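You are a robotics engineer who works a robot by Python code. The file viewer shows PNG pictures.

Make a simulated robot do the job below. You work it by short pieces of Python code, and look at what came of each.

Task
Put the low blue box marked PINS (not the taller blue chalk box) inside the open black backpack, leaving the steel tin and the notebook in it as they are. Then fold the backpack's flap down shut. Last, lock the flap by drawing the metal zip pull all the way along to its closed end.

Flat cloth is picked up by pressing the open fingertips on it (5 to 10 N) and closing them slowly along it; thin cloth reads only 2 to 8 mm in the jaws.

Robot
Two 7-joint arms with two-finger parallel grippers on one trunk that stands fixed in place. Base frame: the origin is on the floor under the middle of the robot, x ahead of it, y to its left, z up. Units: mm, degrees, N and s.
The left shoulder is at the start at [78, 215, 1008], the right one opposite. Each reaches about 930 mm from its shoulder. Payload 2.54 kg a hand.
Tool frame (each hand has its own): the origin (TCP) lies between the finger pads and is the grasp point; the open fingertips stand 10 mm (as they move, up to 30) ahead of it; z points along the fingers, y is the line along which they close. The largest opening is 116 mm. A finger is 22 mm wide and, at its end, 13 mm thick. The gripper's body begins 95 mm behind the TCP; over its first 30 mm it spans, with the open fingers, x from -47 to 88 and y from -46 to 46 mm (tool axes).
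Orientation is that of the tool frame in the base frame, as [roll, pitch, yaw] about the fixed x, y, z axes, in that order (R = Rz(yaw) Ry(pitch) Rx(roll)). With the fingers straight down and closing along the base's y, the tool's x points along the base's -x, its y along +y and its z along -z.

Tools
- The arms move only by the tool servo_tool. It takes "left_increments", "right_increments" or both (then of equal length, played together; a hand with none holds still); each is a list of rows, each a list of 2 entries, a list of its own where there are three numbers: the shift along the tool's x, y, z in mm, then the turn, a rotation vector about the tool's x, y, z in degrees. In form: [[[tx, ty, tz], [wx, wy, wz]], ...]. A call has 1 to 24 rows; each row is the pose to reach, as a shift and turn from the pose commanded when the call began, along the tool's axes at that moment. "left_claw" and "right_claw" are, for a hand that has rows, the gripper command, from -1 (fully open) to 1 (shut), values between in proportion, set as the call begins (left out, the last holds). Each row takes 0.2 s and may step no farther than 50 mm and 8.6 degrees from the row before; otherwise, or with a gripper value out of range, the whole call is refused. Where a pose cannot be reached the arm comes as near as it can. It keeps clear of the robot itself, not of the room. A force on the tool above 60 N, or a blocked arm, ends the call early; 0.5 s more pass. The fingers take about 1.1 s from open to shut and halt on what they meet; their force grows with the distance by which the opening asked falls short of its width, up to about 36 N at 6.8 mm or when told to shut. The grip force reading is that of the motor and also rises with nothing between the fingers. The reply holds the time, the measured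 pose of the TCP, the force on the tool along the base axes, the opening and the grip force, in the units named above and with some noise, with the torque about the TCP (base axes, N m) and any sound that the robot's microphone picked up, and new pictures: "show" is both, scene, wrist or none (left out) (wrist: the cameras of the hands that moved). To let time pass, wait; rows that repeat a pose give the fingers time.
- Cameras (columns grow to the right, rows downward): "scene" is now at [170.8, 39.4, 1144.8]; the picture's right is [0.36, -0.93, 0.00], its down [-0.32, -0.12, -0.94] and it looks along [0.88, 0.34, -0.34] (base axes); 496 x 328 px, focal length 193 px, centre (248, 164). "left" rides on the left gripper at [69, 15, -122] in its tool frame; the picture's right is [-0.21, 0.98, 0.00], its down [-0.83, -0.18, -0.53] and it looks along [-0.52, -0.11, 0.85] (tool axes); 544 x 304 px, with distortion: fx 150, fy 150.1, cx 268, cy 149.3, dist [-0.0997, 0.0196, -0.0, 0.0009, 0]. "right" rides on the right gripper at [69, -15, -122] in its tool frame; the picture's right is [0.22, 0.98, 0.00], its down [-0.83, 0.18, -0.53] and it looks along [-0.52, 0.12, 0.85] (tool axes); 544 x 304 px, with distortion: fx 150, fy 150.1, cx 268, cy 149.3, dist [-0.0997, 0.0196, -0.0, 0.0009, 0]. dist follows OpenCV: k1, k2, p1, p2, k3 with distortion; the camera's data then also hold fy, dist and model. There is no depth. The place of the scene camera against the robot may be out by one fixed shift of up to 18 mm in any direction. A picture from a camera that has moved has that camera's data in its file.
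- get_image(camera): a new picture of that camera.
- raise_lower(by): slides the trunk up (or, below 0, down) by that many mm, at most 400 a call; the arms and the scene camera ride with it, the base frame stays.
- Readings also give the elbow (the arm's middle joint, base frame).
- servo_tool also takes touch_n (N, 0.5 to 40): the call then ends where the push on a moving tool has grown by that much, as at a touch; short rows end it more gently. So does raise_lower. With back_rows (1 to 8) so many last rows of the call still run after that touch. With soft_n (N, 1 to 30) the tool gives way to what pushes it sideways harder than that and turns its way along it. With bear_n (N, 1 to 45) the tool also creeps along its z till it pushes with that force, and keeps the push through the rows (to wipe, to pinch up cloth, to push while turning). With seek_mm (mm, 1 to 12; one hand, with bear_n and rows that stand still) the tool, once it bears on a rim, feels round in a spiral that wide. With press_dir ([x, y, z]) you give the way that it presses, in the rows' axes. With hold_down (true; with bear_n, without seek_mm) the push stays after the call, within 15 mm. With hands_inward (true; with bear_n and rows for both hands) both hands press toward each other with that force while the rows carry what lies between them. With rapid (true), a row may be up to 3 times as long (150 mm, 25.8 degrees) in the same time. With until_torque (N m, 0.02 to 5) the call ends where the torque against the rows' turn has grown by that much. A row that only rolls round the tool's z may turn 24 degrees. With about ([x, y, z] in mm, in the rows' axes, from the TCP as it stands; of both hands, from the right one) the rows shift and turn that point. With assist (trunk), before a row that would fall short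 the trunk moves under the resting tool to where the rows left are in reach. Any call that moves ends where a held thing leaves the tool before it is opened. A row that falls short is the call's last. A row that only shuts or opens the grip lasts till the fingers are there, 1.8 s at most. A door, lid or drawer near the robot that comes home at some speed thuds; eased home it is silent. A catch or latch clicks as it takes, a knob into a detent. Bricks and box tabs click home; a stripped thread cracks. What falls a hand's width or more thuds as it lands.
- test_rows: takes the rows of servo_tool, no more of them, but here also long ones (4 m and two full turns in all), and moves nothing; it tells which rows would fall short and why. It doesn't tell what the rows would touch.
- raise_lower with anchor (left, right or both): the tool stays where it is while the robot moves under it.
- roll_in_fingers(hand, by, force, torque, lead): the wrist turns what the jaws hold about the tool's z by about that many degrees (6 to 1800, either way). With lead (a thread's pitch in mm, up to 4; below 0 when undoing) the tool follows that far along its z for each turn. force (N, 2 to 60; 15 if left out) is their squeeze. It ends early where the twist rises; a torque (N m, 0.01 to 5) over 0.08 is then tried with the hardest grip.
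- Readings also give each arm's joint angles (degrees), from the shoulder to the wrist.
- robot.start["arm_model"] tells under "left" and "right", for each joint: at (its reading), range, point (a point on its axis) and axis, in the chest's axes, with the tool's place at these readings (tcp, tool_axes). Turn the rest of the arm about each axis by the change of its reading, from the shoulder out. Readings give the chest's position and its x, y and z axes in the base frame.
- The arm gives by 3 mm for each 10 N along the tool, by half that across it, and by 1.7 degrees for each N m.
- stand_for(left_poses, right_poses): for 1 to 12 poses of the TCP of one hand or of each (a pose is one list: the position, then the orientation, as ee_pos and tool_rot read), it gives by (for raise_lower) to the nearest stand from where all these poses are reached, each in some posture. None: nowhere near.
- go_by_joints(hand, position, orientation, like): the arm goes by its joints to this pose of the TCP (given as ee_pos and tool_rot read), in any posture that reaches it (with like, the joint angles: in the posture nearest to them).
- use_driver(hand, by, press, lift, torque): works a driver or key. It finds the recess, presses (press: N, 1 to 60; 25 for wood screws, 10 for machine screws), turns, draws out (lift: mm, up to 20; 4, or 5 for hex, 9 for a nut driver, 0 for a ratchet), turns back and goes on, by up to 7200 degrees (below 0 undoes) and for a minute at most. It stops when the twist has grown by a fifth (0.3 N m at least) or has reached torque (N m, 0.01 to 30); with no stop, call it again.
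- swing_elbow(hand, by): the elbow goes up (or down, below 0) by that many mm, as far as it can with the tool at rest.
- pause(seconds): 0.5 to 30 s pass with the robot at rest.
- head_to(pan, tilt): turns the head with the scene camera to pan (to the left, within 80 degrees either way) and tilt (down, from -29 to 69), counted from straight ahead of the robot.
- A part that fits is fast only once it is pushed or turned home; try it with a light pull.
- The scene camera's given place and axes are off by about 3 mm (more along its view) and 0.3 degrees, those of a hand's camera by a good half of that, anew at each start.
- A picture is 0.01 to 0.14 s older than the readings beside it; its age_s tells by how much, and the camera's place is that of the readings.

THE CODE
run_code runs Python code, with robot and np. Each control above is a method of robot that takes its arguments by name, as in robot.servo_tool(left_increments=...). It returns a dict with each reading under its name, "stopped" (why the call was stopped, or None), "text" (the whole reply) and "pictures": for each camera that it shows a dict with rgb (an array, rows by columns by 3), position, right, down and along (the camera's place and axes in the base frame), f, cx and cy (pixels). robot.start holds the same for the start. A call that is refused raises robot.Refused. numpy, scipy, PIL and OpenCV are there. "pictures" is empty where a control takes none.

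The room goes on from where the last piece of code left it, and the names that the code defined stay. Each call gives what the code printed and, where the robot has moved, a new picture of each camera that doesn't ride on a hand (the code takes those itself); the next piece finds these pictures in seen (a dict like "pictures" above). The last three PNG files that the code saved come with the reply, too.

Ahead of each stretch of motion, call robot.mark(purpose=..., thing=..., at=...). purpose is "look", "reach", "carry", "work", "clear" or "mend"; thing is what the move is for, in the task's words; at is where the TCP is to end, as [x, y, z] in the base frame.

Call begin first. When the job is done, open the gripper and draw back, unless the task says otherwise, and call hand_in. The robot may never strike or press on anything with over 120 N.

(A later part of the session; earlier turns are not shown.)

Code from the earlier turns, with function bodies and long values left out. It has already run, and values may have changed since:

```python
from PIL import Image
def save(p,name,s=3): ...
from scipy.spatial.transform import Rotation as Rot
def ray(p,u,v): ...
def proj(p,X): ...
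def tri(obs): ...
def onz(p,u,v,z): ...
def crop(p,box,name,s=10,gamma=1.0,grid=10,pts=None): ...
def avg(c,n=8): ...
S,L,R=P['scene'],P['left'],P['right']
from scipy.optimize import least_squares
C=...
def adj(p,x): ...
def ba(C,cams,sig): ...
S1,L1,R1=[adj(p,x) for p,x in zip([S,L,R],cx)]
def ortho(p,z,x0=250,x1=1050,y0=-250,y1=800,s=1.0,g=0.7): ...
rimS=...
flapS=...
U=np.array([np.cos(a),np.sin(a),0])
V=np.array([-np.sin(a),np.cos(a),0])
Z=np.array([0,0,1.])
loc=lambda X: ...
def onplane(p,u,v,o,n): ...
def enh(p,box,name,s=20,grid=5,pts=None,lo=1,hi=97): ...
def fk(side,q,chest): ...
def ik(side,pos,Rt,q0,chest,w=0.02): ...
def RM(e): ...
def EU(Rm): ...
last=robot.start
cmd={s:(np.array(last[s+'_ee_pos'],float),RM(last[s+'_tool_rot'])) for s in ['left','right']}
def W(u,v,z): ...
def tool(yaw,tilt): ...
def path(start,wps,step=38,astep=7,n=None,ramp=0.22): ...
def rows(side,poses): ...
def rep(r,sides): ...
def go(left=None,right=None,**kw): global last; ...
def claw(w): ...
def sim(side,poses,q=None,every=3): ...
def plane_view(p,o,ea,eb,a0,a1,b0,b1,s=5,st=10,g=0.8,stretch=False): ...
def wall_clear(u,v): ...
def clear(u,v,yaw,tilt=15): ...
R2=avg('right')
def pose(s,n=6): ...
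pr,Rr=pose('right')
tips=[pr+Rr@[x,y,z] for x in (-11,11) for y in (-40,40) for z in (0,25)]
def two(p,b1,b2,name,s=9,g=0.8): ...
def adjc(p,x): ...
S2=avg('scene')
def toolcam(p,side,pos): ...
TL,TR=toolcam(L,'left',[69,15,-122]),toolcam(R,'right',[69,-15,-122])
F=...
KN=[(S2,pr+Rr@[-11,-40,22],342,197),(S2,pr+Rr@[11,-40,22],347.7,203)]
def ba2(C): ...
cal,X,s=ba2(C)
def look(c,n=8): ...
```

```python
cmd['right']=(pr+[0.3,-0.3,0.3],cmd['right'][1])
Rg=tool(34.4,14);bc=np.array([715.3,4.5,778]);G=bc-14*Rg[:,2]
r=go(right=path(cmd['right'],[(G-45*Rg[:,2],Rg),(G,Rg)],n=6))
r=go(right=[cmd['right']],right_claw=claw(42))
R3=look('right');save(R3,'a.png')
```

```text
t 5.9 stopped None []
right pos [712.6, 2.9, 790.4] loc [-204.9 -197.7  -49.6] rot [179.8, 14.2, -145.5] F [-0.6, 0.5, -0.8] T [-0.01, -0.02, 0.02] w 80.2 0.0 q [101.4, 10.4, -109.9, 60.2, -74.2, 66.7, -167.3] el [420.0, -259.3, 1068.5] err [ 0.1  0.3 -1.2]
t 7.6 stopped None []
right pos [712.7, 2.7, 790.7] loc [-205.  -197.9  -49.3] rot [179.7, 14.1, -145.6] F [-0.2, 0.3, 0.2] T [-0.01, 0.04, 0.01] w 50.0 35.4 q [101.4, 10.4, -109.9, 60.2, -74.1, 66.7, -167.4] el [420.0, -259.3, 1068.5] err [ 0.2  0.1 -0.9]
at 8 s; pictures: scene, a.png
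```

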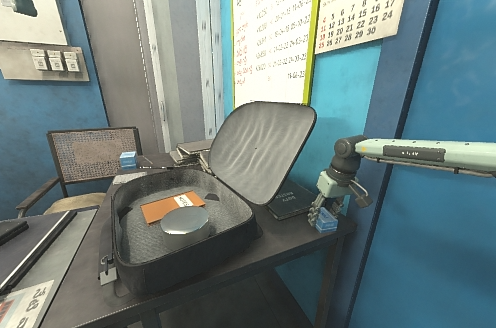

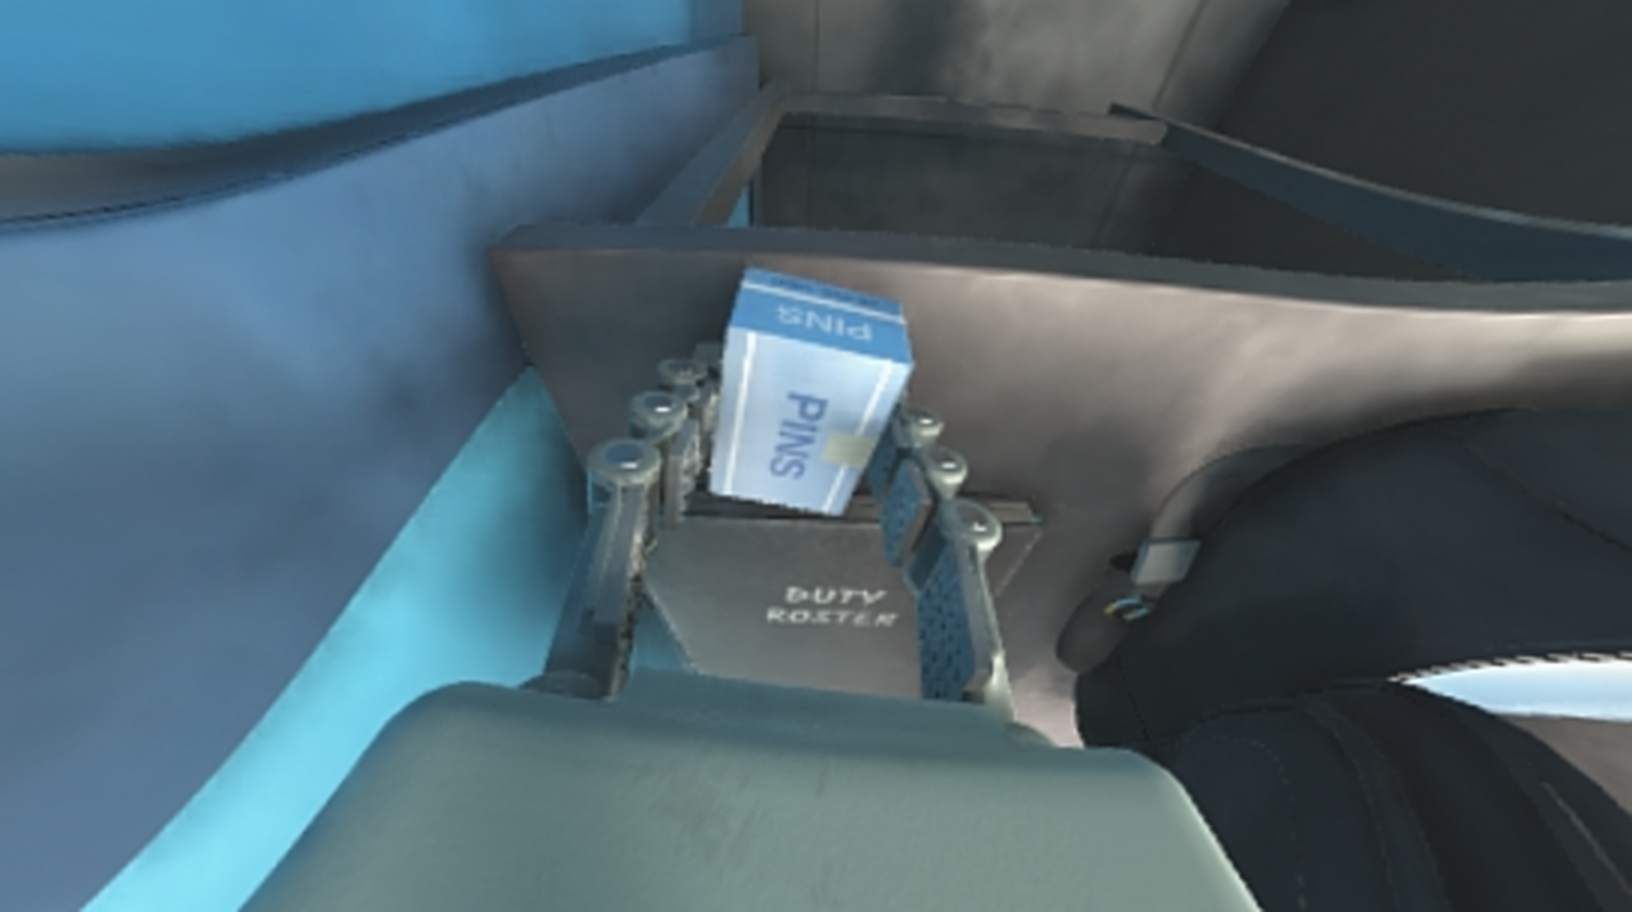

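```python
S1,L1,R1=[adjc(p,cal[p['n']]) for p in (S,L,R)]
ZR=846
rim=np.array([onz(S1,u,v,ZR) for u,v in rimS]);H0=rim[14:18].mean(0);print(H0);H0[2]=840
print(loc(rim).round(0).tolist());print('tin',loc(tri([(S1,184.5,219),(L1,230,127)])[0]))
Rp=tool(54.7,14)
p2=path(cmd['right'],[(W(-236,-188,872),Rg),(W(-250,-85,918),tool(43,14)),(W(-208,32,922),tool(51,14)),(W(-119,71,905),Rp)],step=34)
print([loc(p[0]).round(0).tolist() for p in p2]);print(robot.test_rows(right_increments=rows('right',p2))['text'])
robot.mark(purpose='carry',thing='low blue box marked PINS',at=W(-119,71,800).round(0).tolist())
r=go(right=p2)
R4=look('right');save(R4,'a.png')
plane_view(R4,W(0,0,ZR),-V,U,-260,40,-200,60,4).save('b.png')
plane_view(R4,W(0,0,820),-V,U,-260,40,-200,60,4).save('c.png')
```

```text
[668.52 289.03 846.  ]
[[120.0, 305.0, 6.0], [10.0, 305.0, 6.0], [-87.0, 304.0, 6.0], [-128.0, 300.0, 6.0], [-149.0, 293.0, 6.0], [-161.0, 281.0, 6.0], [-167.0, 268.0, 6.0], [-167.0, 235.0, 6.0], [-166.0, 178.0, 6.0], [-167.0, 112.0, 6.0], [-166.0, 46.0, 6.0], [-161.0, 26.0, 6.0], [-148.0, 11.0, 6.0], [-129.0, 2.0, 6.0], [-103.0, 2.0, 6.0], [-41.0, 1.0, 6.0], [29.0, -2.0, 6.0], [115.0, -2.0, 6.0], [178.0, 7.0, 6.0], [228.0, 30.0, 6.0], [257.0, 61.0, 6.0], [273.0, 115.0, 6.0], [271.0, 188.0, 6.0], [246.0, 239.0, 6.0], [208.0, 280.0, 6.0], [165.0, 300.0, 6.0]]
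tin [-41.19 155.39 -20.3 ]
[[-210.0, -201.0, -43.0], [-215.0, -201.0, -29.0], [-223.0, -200.0, -5.0], [-233.0, -192.0, 25.0], [-242.0, -173.0, 48.0], [-248.0, -144.0, 63.0], [-250.0, -109.0, 73.0], [-249.0, -72.0, 80.0], [-244.0, -36.0, 84.0], [-233.0, -3.0, 85.0], [-216.0, 24.0, 83.0], [-191.0, 44.0, 79.0], [-162.0, 58.0, 74.0], [-138.0, 66.0, 69.0], [-124.0, 70.0, 66.0], [-119.0, 71.0, 65.0]]
every row is in reach
t 11.1 stopped None []
right pos [542.4, 234.2, 906.7] loc [-117.6   71.3   66.7] rot [179.8, 14.0, -125.4] F [-0.6, 0.3, -1.1] T [0.01, -0.01, -0.01] w 50.0 34.9 q [112.8, -10.2, -99.3, 65.2, -68.4, 74.6, -160.9] el [391.5, -131.3, 1137.5] err [0.6 1.3 1.7]
at 11 s; pictures: scene, a.png, b.png, c.png
```

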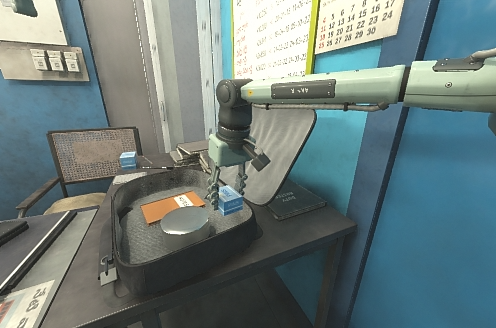

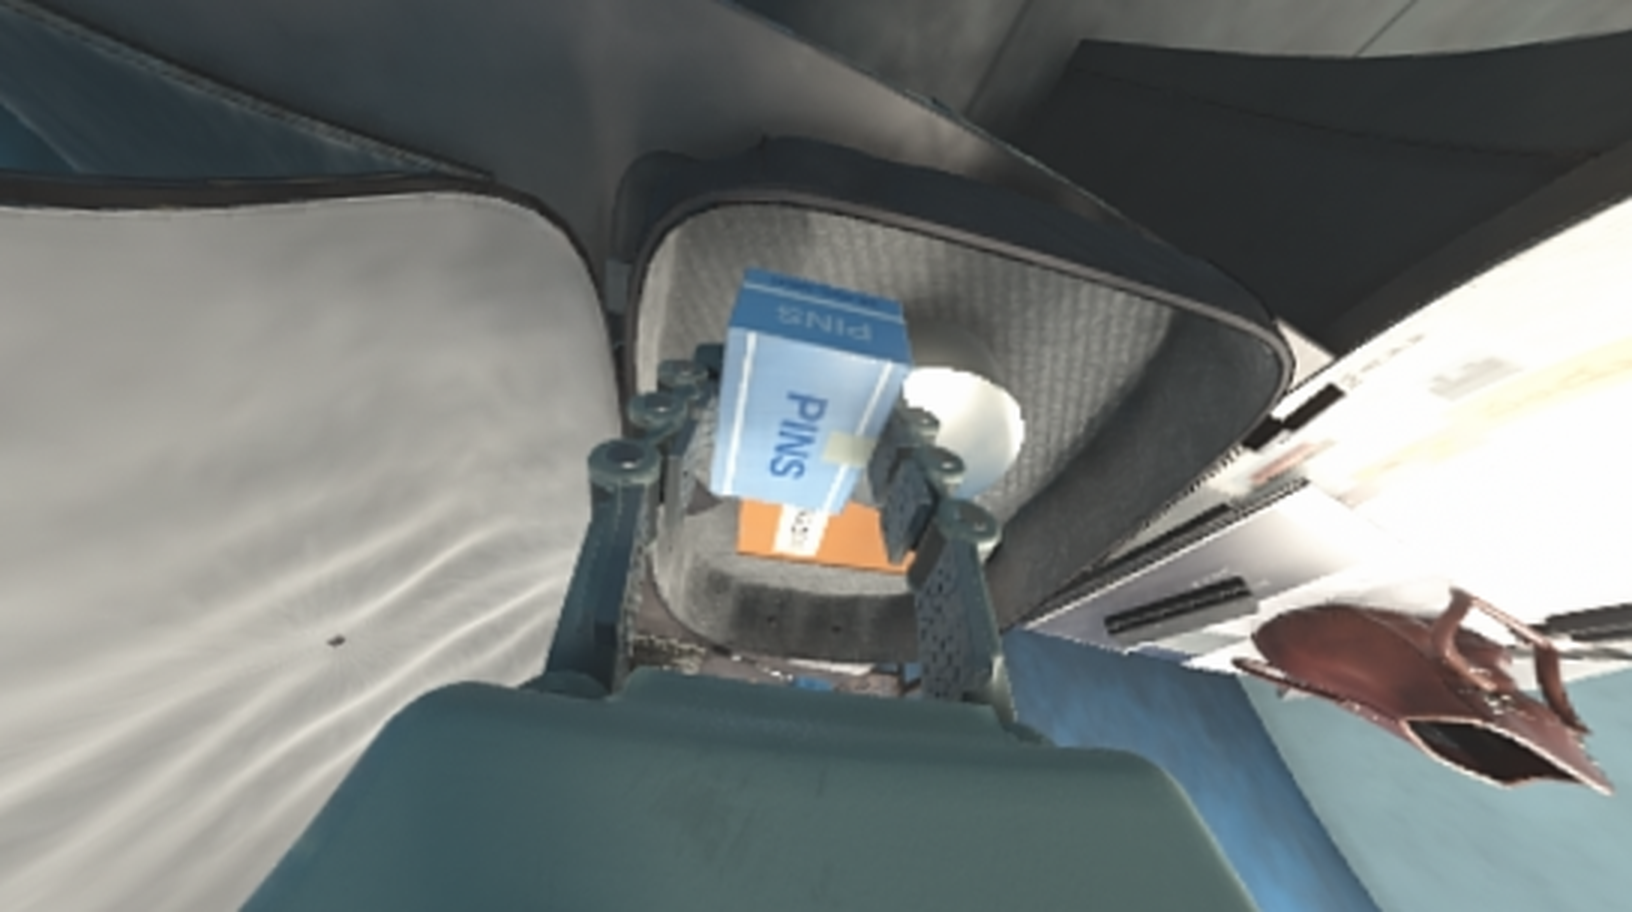

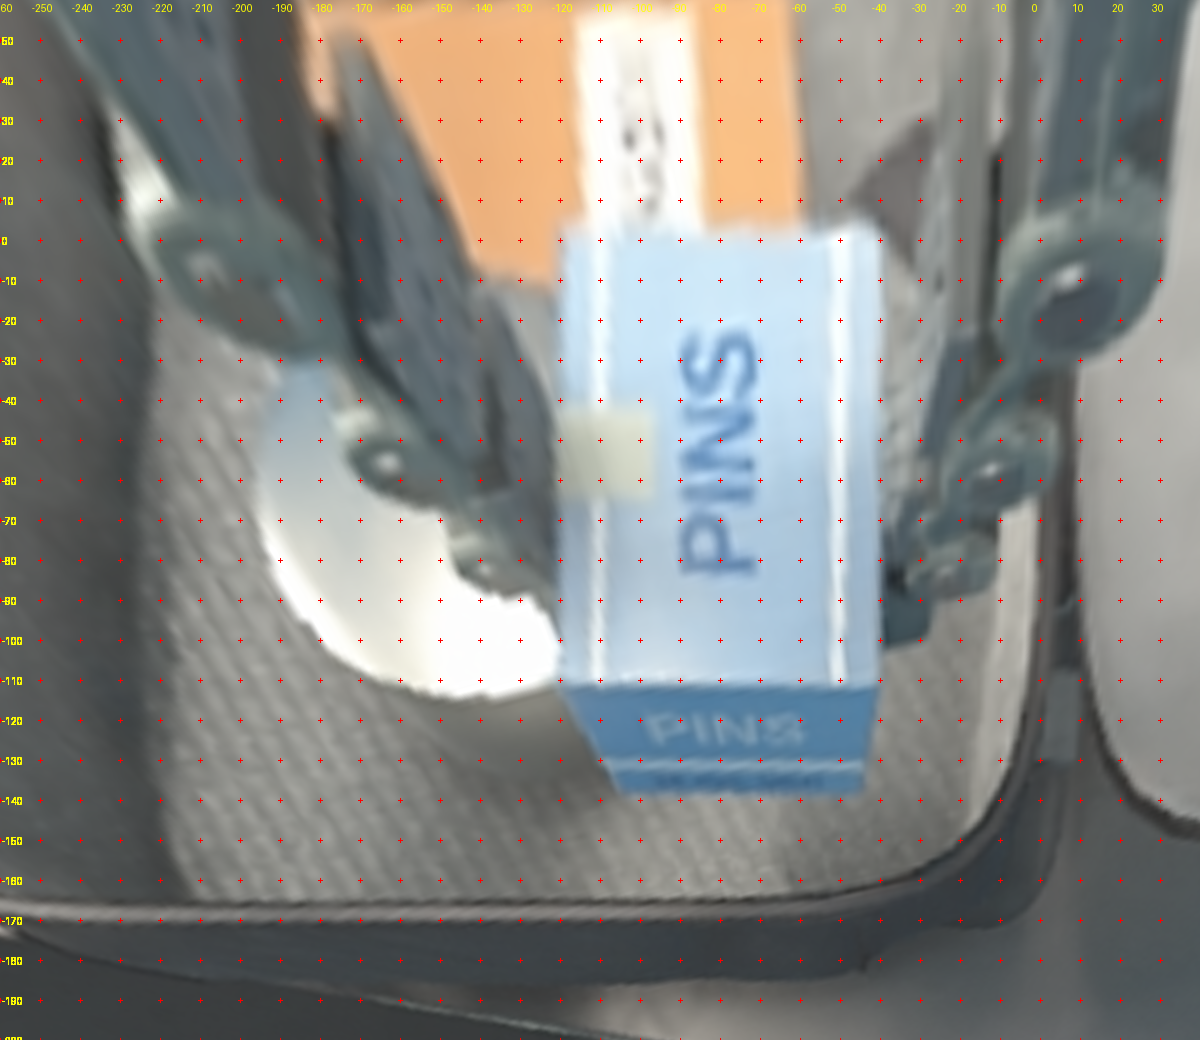

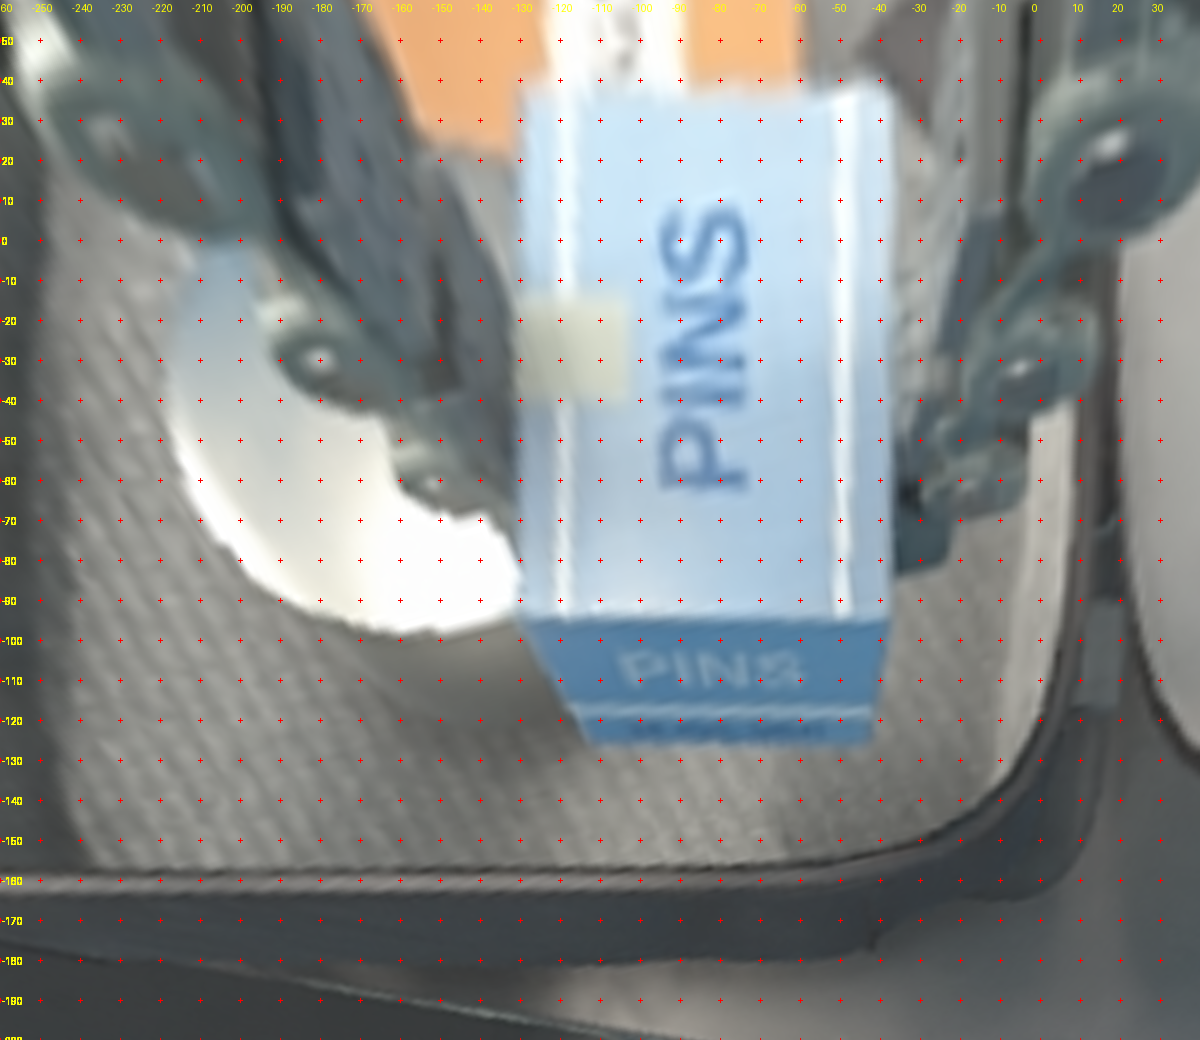

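```python
cmd['right']=(cmd['right'][0]+[0.5,1,1.3],cmd['right'][1])
r=go(right=path(cmd['right'],[(W(-113.5,66.5,872),Rp),(W(-112.5,65.5,813),Rp)],n=6))
r=go(right=[(W(-112.5,65.5,z),Rp) for z in np.arange(810,788,-3)],touch_n=3)
print(r['text'])
R5=look('right');save(R5,'a.png')
```

```text
t 12.8 stopped None []
right pos [548.4, 236.1, 815.1] loc [-112.6   67.5  -24.9] rot [179.8, 14.2, -125.3] F [-1.4, 5.1, 2.6] T [-0.14, -0.1, 0.03] w 49.7 35.7 q [106.0, -11.1, -105.4, 67.2, -73.0, 66.3, -159.0] el [403.8, -128.2, 1098.4] err [-1.7  1.   2.1]
t 13.7 stopped stopped in row 2 (right hand): the force on the tool changed by as much as was asked; the commanded pose now lies on the row's line, as far along as the tool got []
right pos [548.3, 236.3, 815.4] loc [-112.5   67.7  -24.6] rot [-179.9, 14.2, -125.3] F [-0.4, 3.7, 0.0] T [-0.14, -0.06, 0.07] w 49.7 35.7 q [106.0, -11.2, -105.4, 67.1, -73.2, 66.5, -159.1] el [406.7, -129.6, 1097.3] err [0. 0. 0.]
t: 13.7
left_ee_pos: [378.5, 528.5, 1249.2]
left_tool_rot: [179.8, 0.0, -179.9]
left_force: [0.5, -0.2, 0.4]
left_ft_torque: [-0.03, -0.01, 0.0]
left_grip_width: 116.1
left_grip_force: 0.0
left_joint angles: [156.7, 6.8, 109.7, 48.4, 21.8, 115.3, 120.6]
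left_elbow: [221.1, 271.7, 1321.3]
right_ee_pos: [548.3, 236.3, 815.4]
right_tool_rot: [-179.9, 14.2, -125.3]
right_force: [-0.4, 3.7, 0.0]
right_ft_torque: [-0.14, -0.06, 0.07]
right_grip_width: 49.7
right_grip_force: 35.7
right_joint angles: [106.0, -11.2, -105.4, 67.1, -73.2, 66.5, -159.1]
right_elbow: [406.7, -129.6, 1097.3]
right joints allow a turn about the tool's z of: [270.0, -10.0]
trunk travel left (down, up): [-244.0, 45.0]
chest position: [47.9, -0.4, 1008.5]
chest axes: [[1.0, 0.0, 0.0002], [0.0, 1.0, -0.0002], [-0.0002, 0.0002, 1.0]]
head pan, tilt: [20.9, 19.8]
stopped in row 2 (right hand): the force on the tool changed by as much as was asked; the commanded pose now lies on the row's line, as far along as the tool got
at 14 s; pictures: scene, a.png
```

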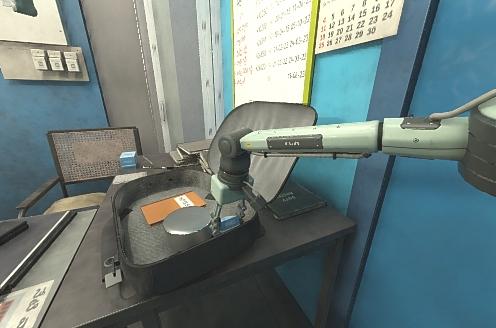

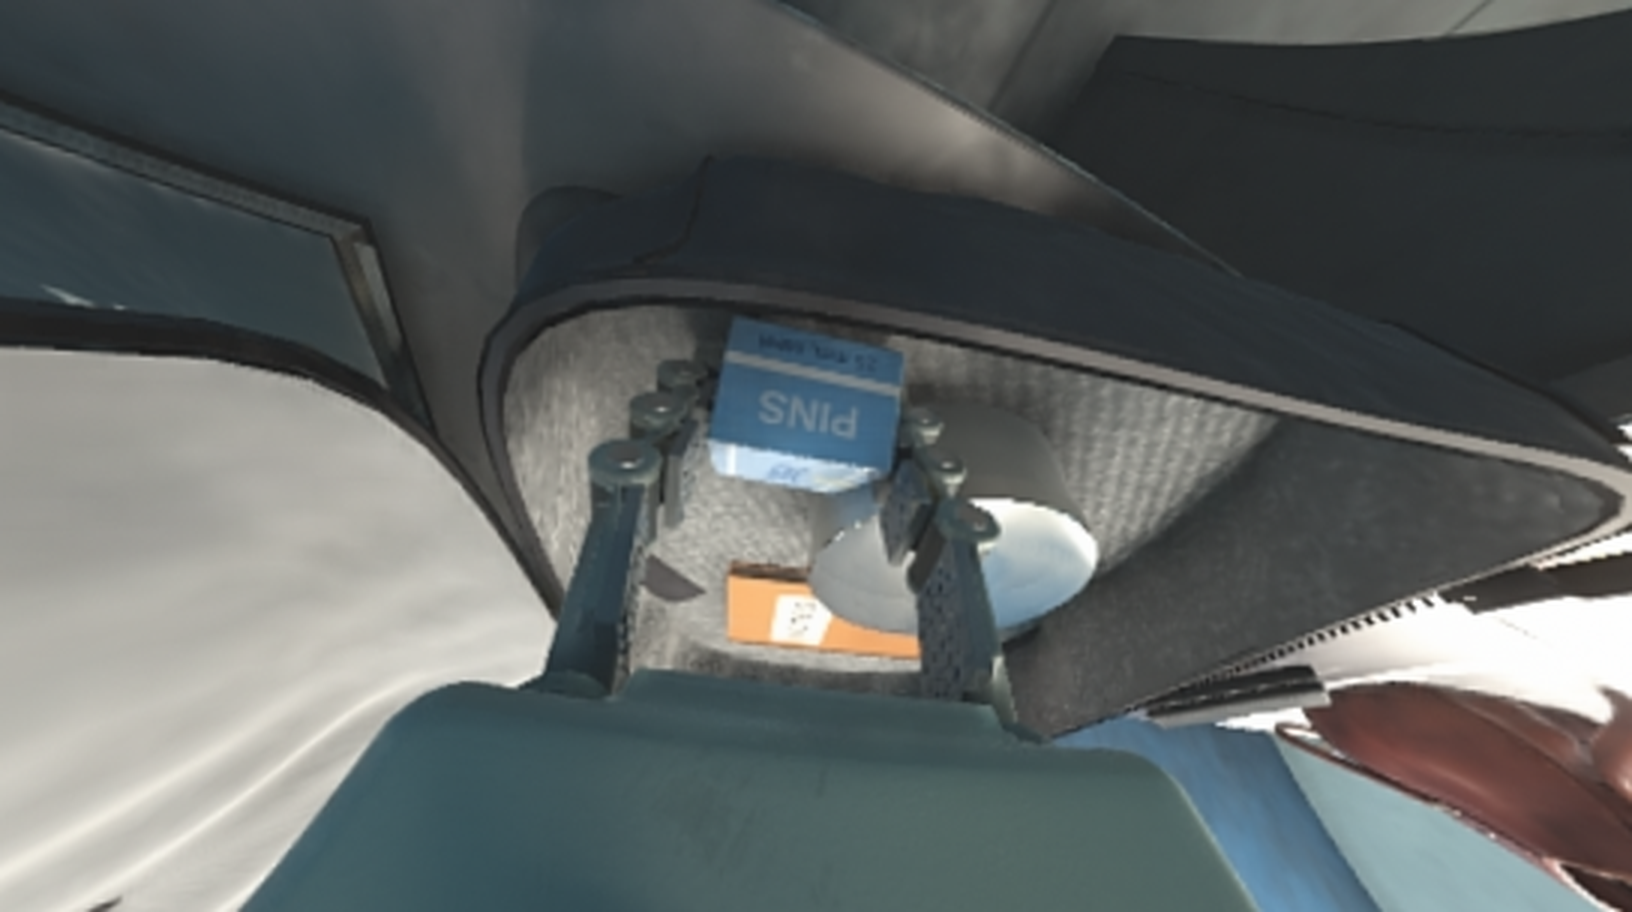

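```python
S5=look('scene',16);L5=look('left',16)
crop(S5,(90,90,370,310),'a.png',5,0.7,20,rimS+flapS)
plane_view(R5,W(0,0,ZR),-V,U,-260,40,-200,60,4).save('b.png')
pr,Rr=cmd['right']
for y,uvs in [(-25,[(245,106),(236.5,147),(238,157)]),(25,[(301.5,117),(298,157.5),(277,164)])]:
    print([loc(onplane(R5,u,v,pr+y*Rr[:,1],Rr[:,1])).round(1) for u,v in uvs])
a=plane_view(L1,W(0,0,ZR),-V,U,-380,40,-220,300,2,50);b=plane_view(L5,W(0,0,ZR),-V,U,-380,40,-220,300,2,50)
im=Image.new('RGB',(a.width*2,a.height));im.paste(a,(0,0));im.paste(b,(a.width,0));im.save('c.png')
```

```text
[array([-124.6,   42.6,  -59. ]), array([-99.8,  42.6, -24. ]), array([-52.8,  42.6, -50.2])]
[array([-143.4,   92.7,  -30.9]), array([-127.1,   92.7,    0.2]), array([-64. ,  92.6, -41.2])]
at 14 s; pictures: a.png, b.png, c.png
```

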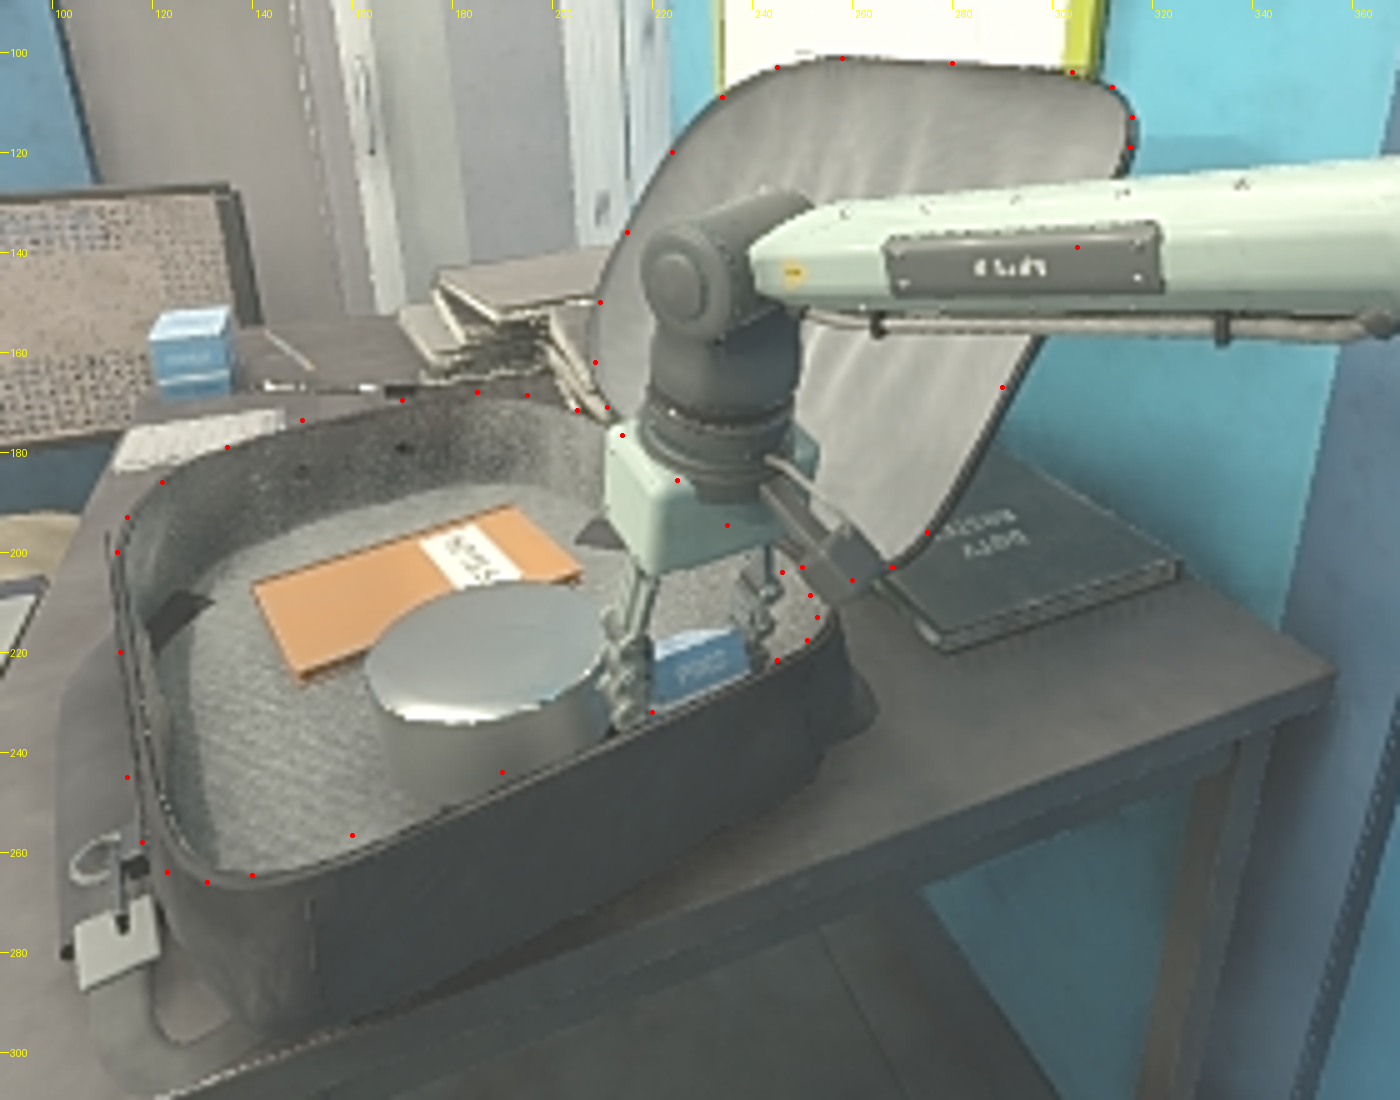

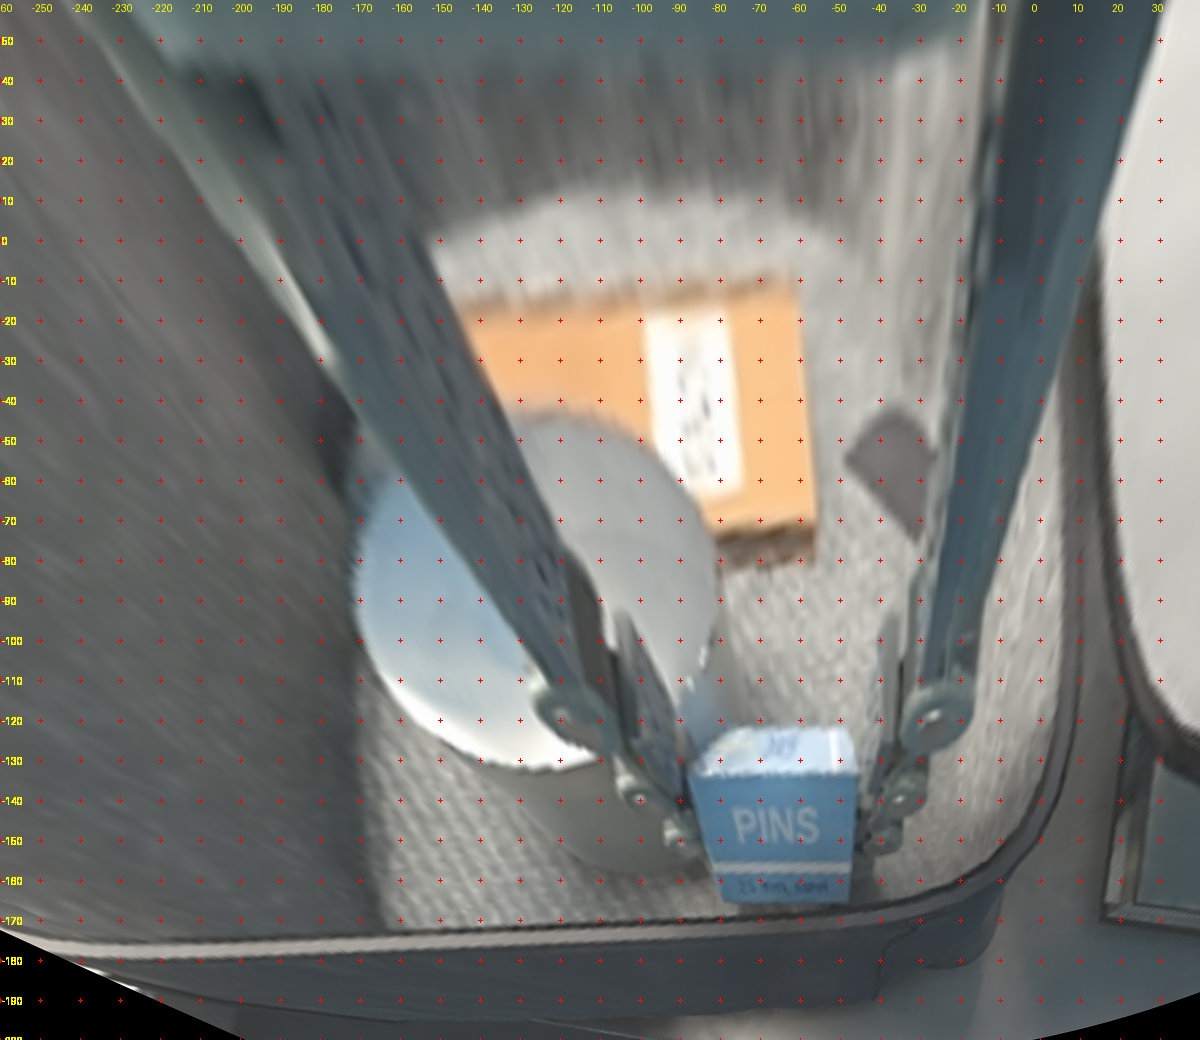

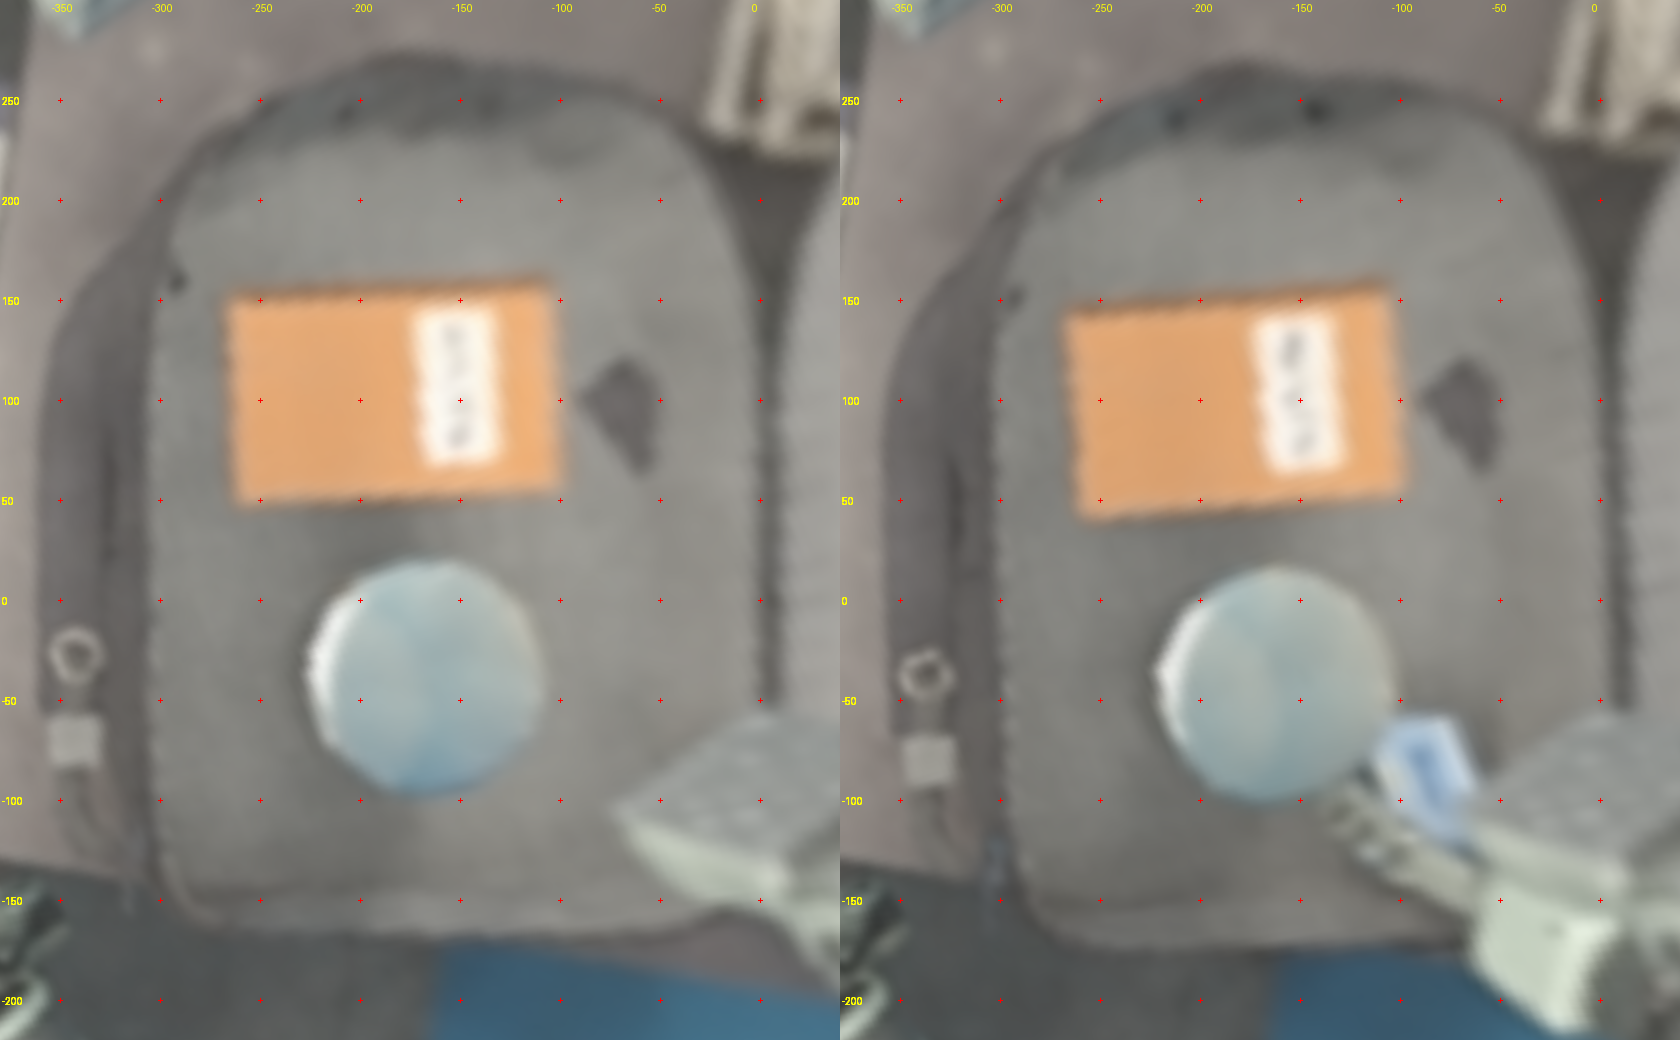

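```python
def boxfit(p,obs,x0):
    def f(x):
        Rb=np.stack([U,V,Z],1)@RM([0,x[3],x[4]]);return np.concatenate([proj(p,W(*x[:3])+Rb@np.array(c))[0]-uv for c,uv in obs])
    s=least_squares(f,x0);return s.x,s.fun
obs=[((-36,-25,-17.5),(245,106)),((-36,-25,17.5),(236.5,147)),((36,-25,17.5),(241.5,157.5)),((-36,25,-17.5),(301.5,117)),((-36,25,17.5),(298,157.5)),((36,25,17.5),(277,164))]
x,e=boxfit(R5,obs,[-100,67,800,30,0]);print(x,e)
print([(x[:3]+RM([0,x[3],x[4]])@[a,0,b]).round(1) for a in(-36,36) for b in(-17.5,17.5)])
obs4=[((-36,-25,-17.5),(248.5,89)),((-36,-25,17.5),(242,108)),((36,-25,17.5),(236.3,164)),((-36,25,-17.5),(300,100)),((-36,25,17.5),(304,121)),((36,25,17.5),(280.5,171.5))]
print(boxfit(R4,obs4,[-115,71,890,0,0]))
plane_view(R5,W(0,0,820),-V,U,-260,40,-200,60,4).save('b.png')
crop(R5,(200,90,380,220),'a.png',8,0.8)
```

```text
[-100.02   70.29  800.3    32.73    0.9 ] [-0.19  0.11  0.09 -0.51 -1.3  -0.12  0.31  0.85 -0.56 -0.26  1.87 -0.05]
[array([-139.8,   69.7,  805. ]), array([-120.8,   70. ,  834.5]), array([-79.2,  70.6, 766.1]), array([-60.3,  70.9, 795.6])]
(array([-115.1 ,   72.02,  889.92,    0.05,    0.31]), array([ 0.05, -0.44,  0.19,  0.17,  0.25,  0.3 , -0.51, -0.11,  0.15,  0.06, -0.22,  0.01]))
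at 14 s; pictures: b.png, a.png
```

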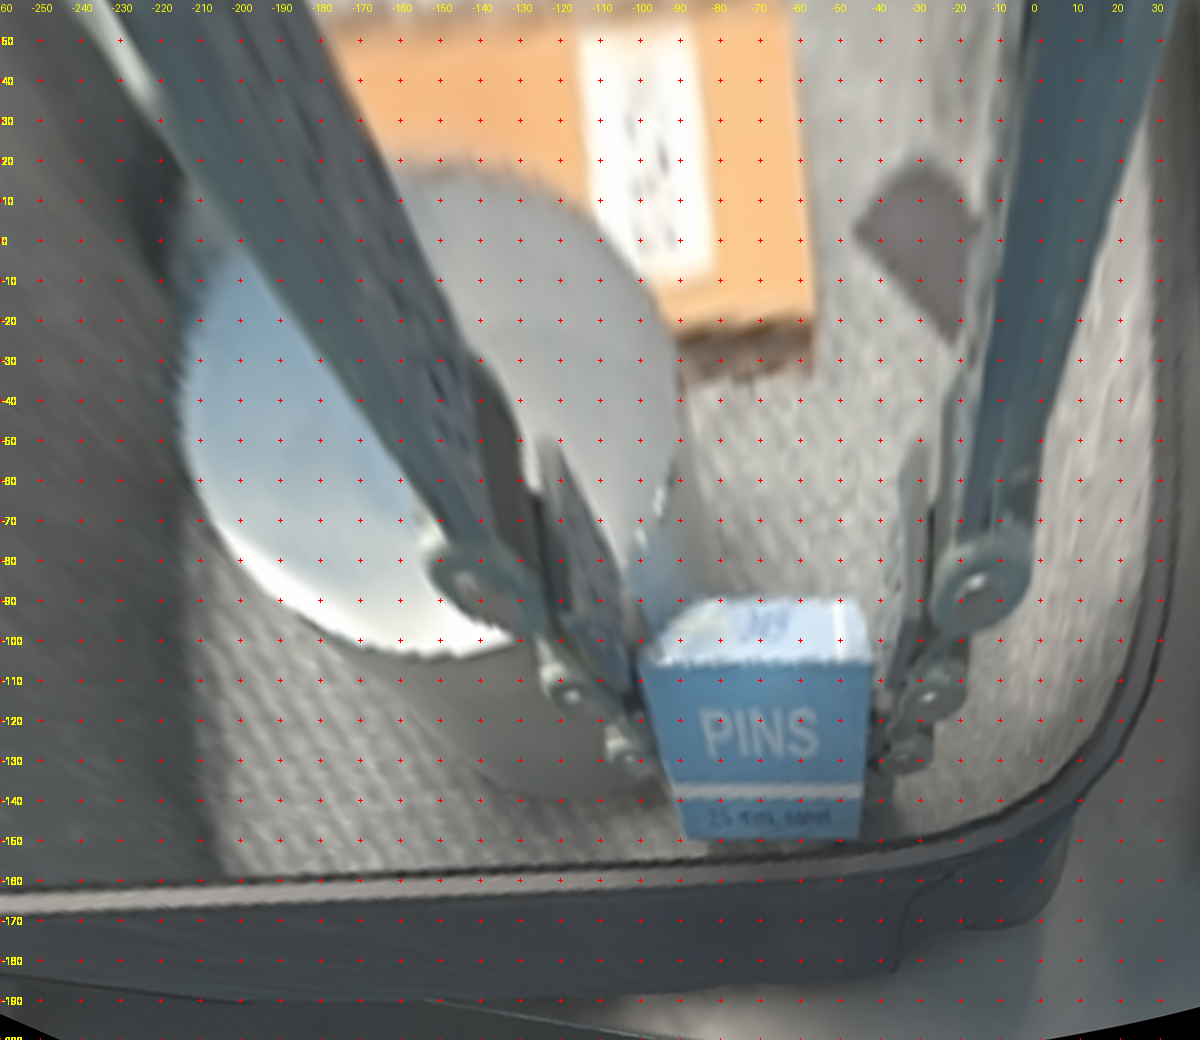

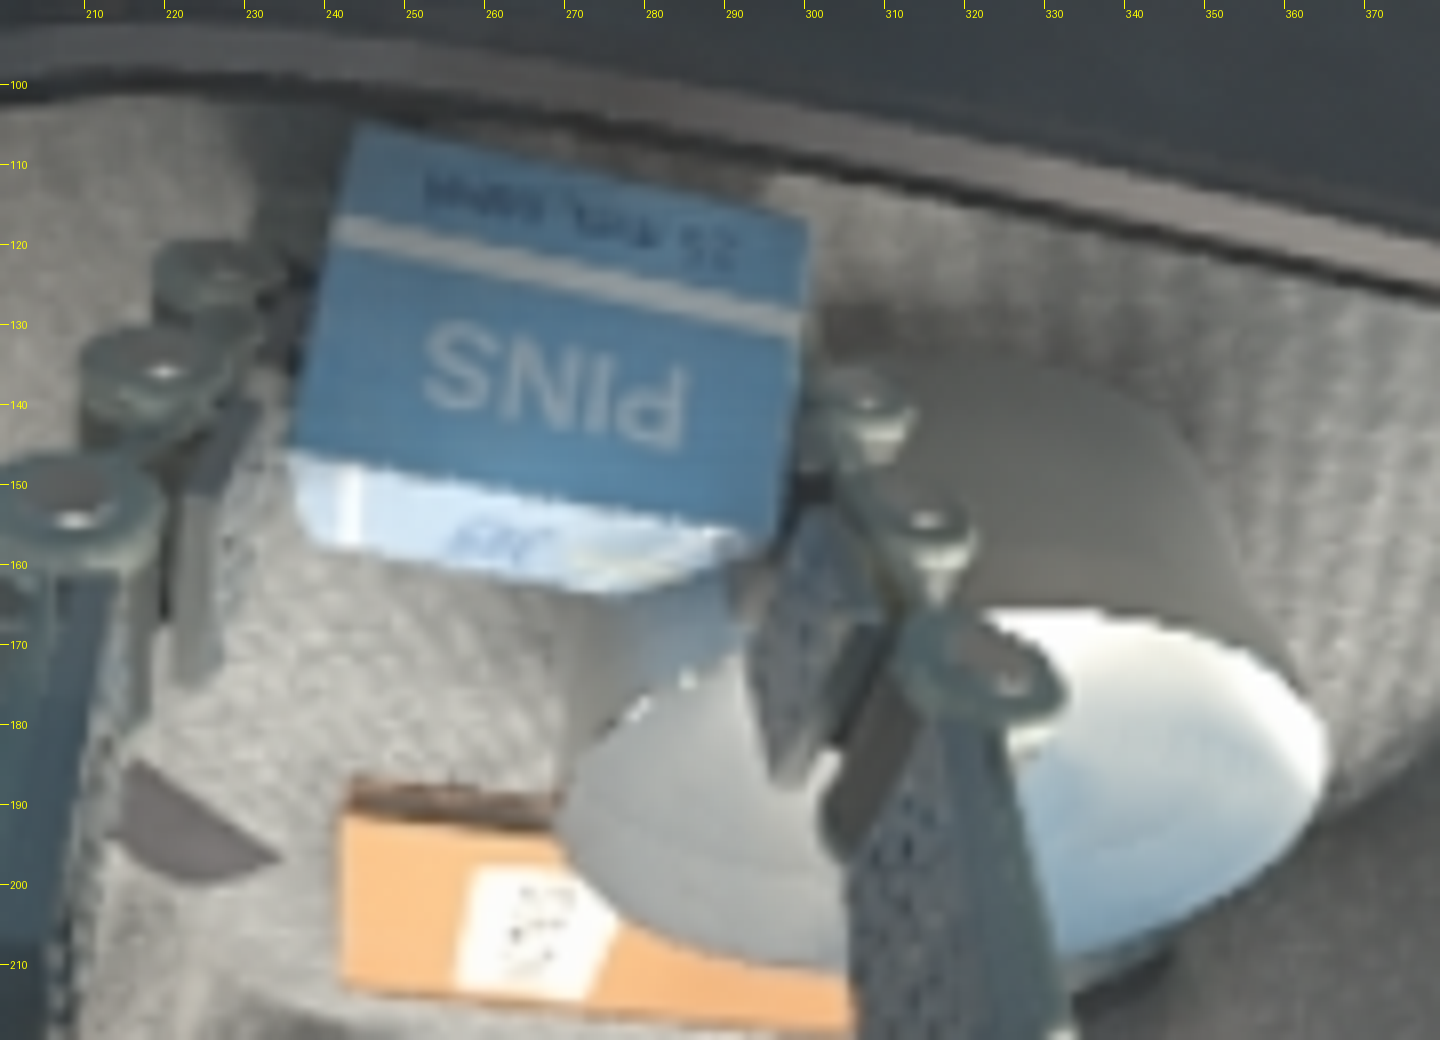

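```python
robot.mark(purpose='mend',thing='low blue box marked PINS',at=W(-88,52,803).round(0).tolist())
Rq=tool(46,14)
r=go(right=path(cmd['right'],[(W(-100,60,817),tool(51,14)),(W(-88,52,816),Rq)],n=6),touch_n=8)
R6=look('right');crop(R6,(150,70,400,230),'a.png',6,0.8)
```

```text
t 15.3 stopped None []
right pos [576.4, 247.2, 815.2] loc [-87.4  51.  -24.8] rot [-179.9, 13.5, -134.0] F [-2.2, 2.2, -0.1] T [-0.06, -0.09, -0.08] w 49.7 34.9 q [104.8, -15.7, -106.2, 57.1, -72.4, 69.1, -155.6] el [397.3, -102.9, 1087.8] err [ 1.2 -0.1 -0.8]
at 15 s; pictures: scene, a.png
```

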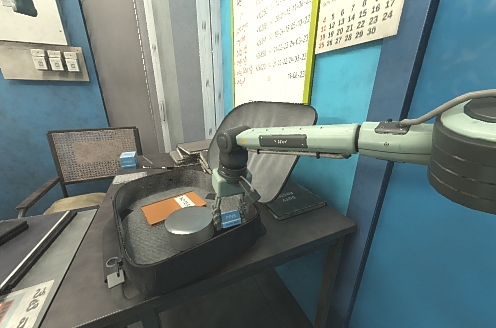

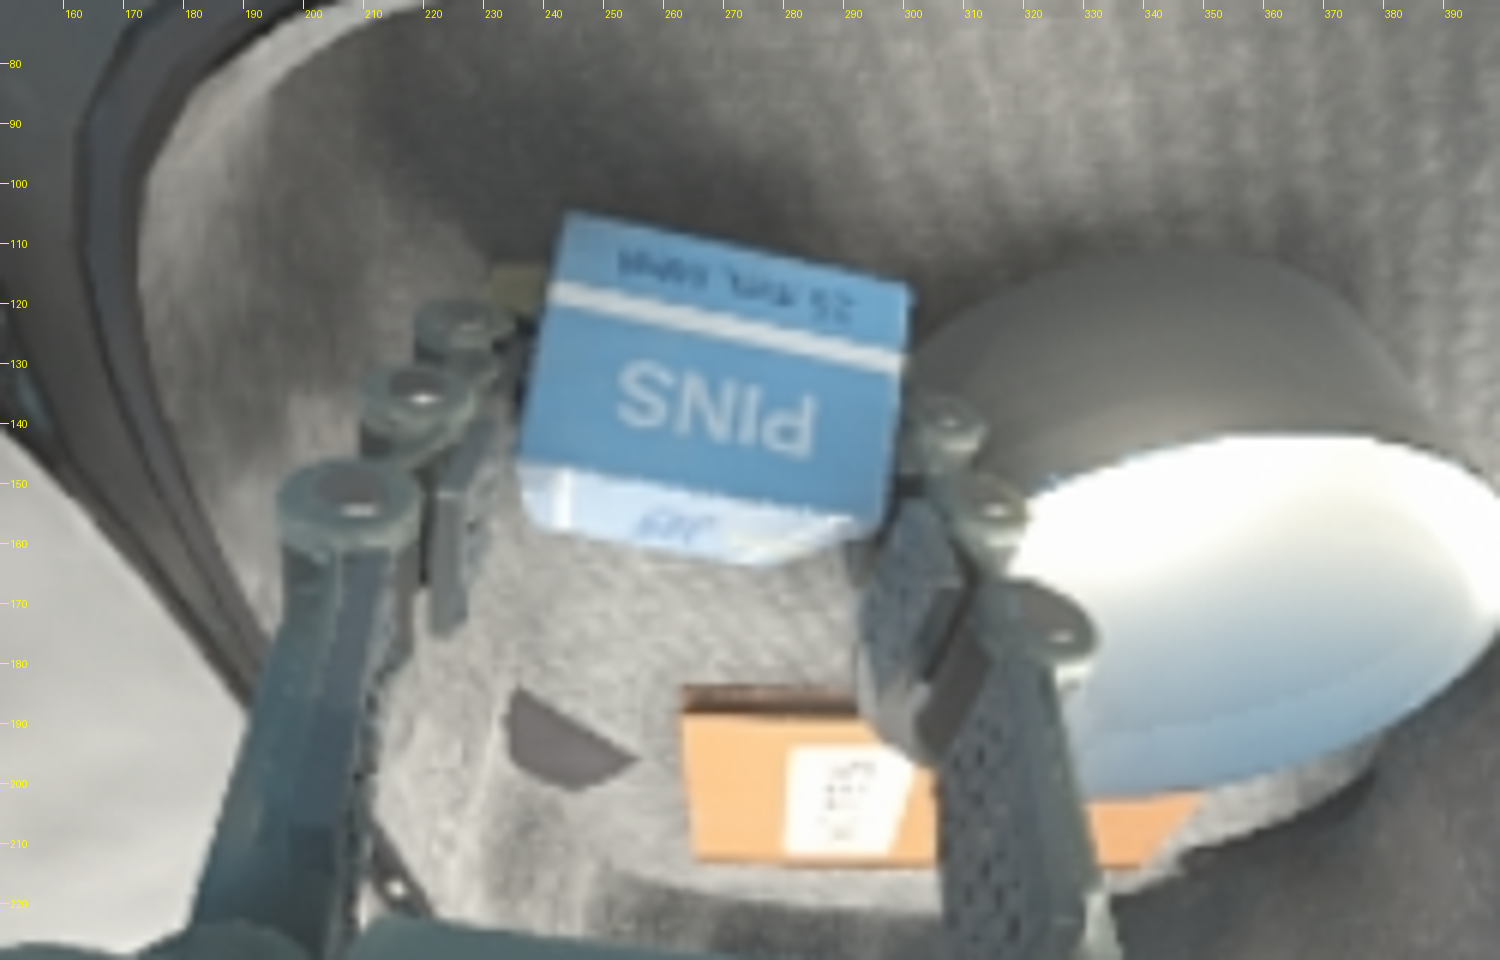

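```python
S6=look('scene',16);L6=look('left',16)
crop(S6,(90,90,370,310),'a.png',5,0.7,20,rimS+flapS)
def side(a,b,name):
    im=Image.new('RGB',(a.width+b.width,max(a.height,b.height)));im.paste(a,(0,0));im.paste(b,(a.width,0));im.save(name)
side(plane_view(R6,W(0,0,ZR),-V,U,-140,40,-200,60,4),plane_view(R6,W(0,0,820),-V,U,-220,10,-200,60,4),'b.png')
side(plane_view(L1,W(0,0,820),-V,U,-380,40,-220,300,2,50),plane_view(L6,W(0,0,820),-V,U,-380,40,-220,300,2,50),'c.png')
x,e=boxfit(R6,obs,[-80,57,800,30,0]);print(x)
```

```text
[-76.63  50.87 802.87  33.31  -7.91]
at 15 s; pictures: a.png, b.png, c.png
```

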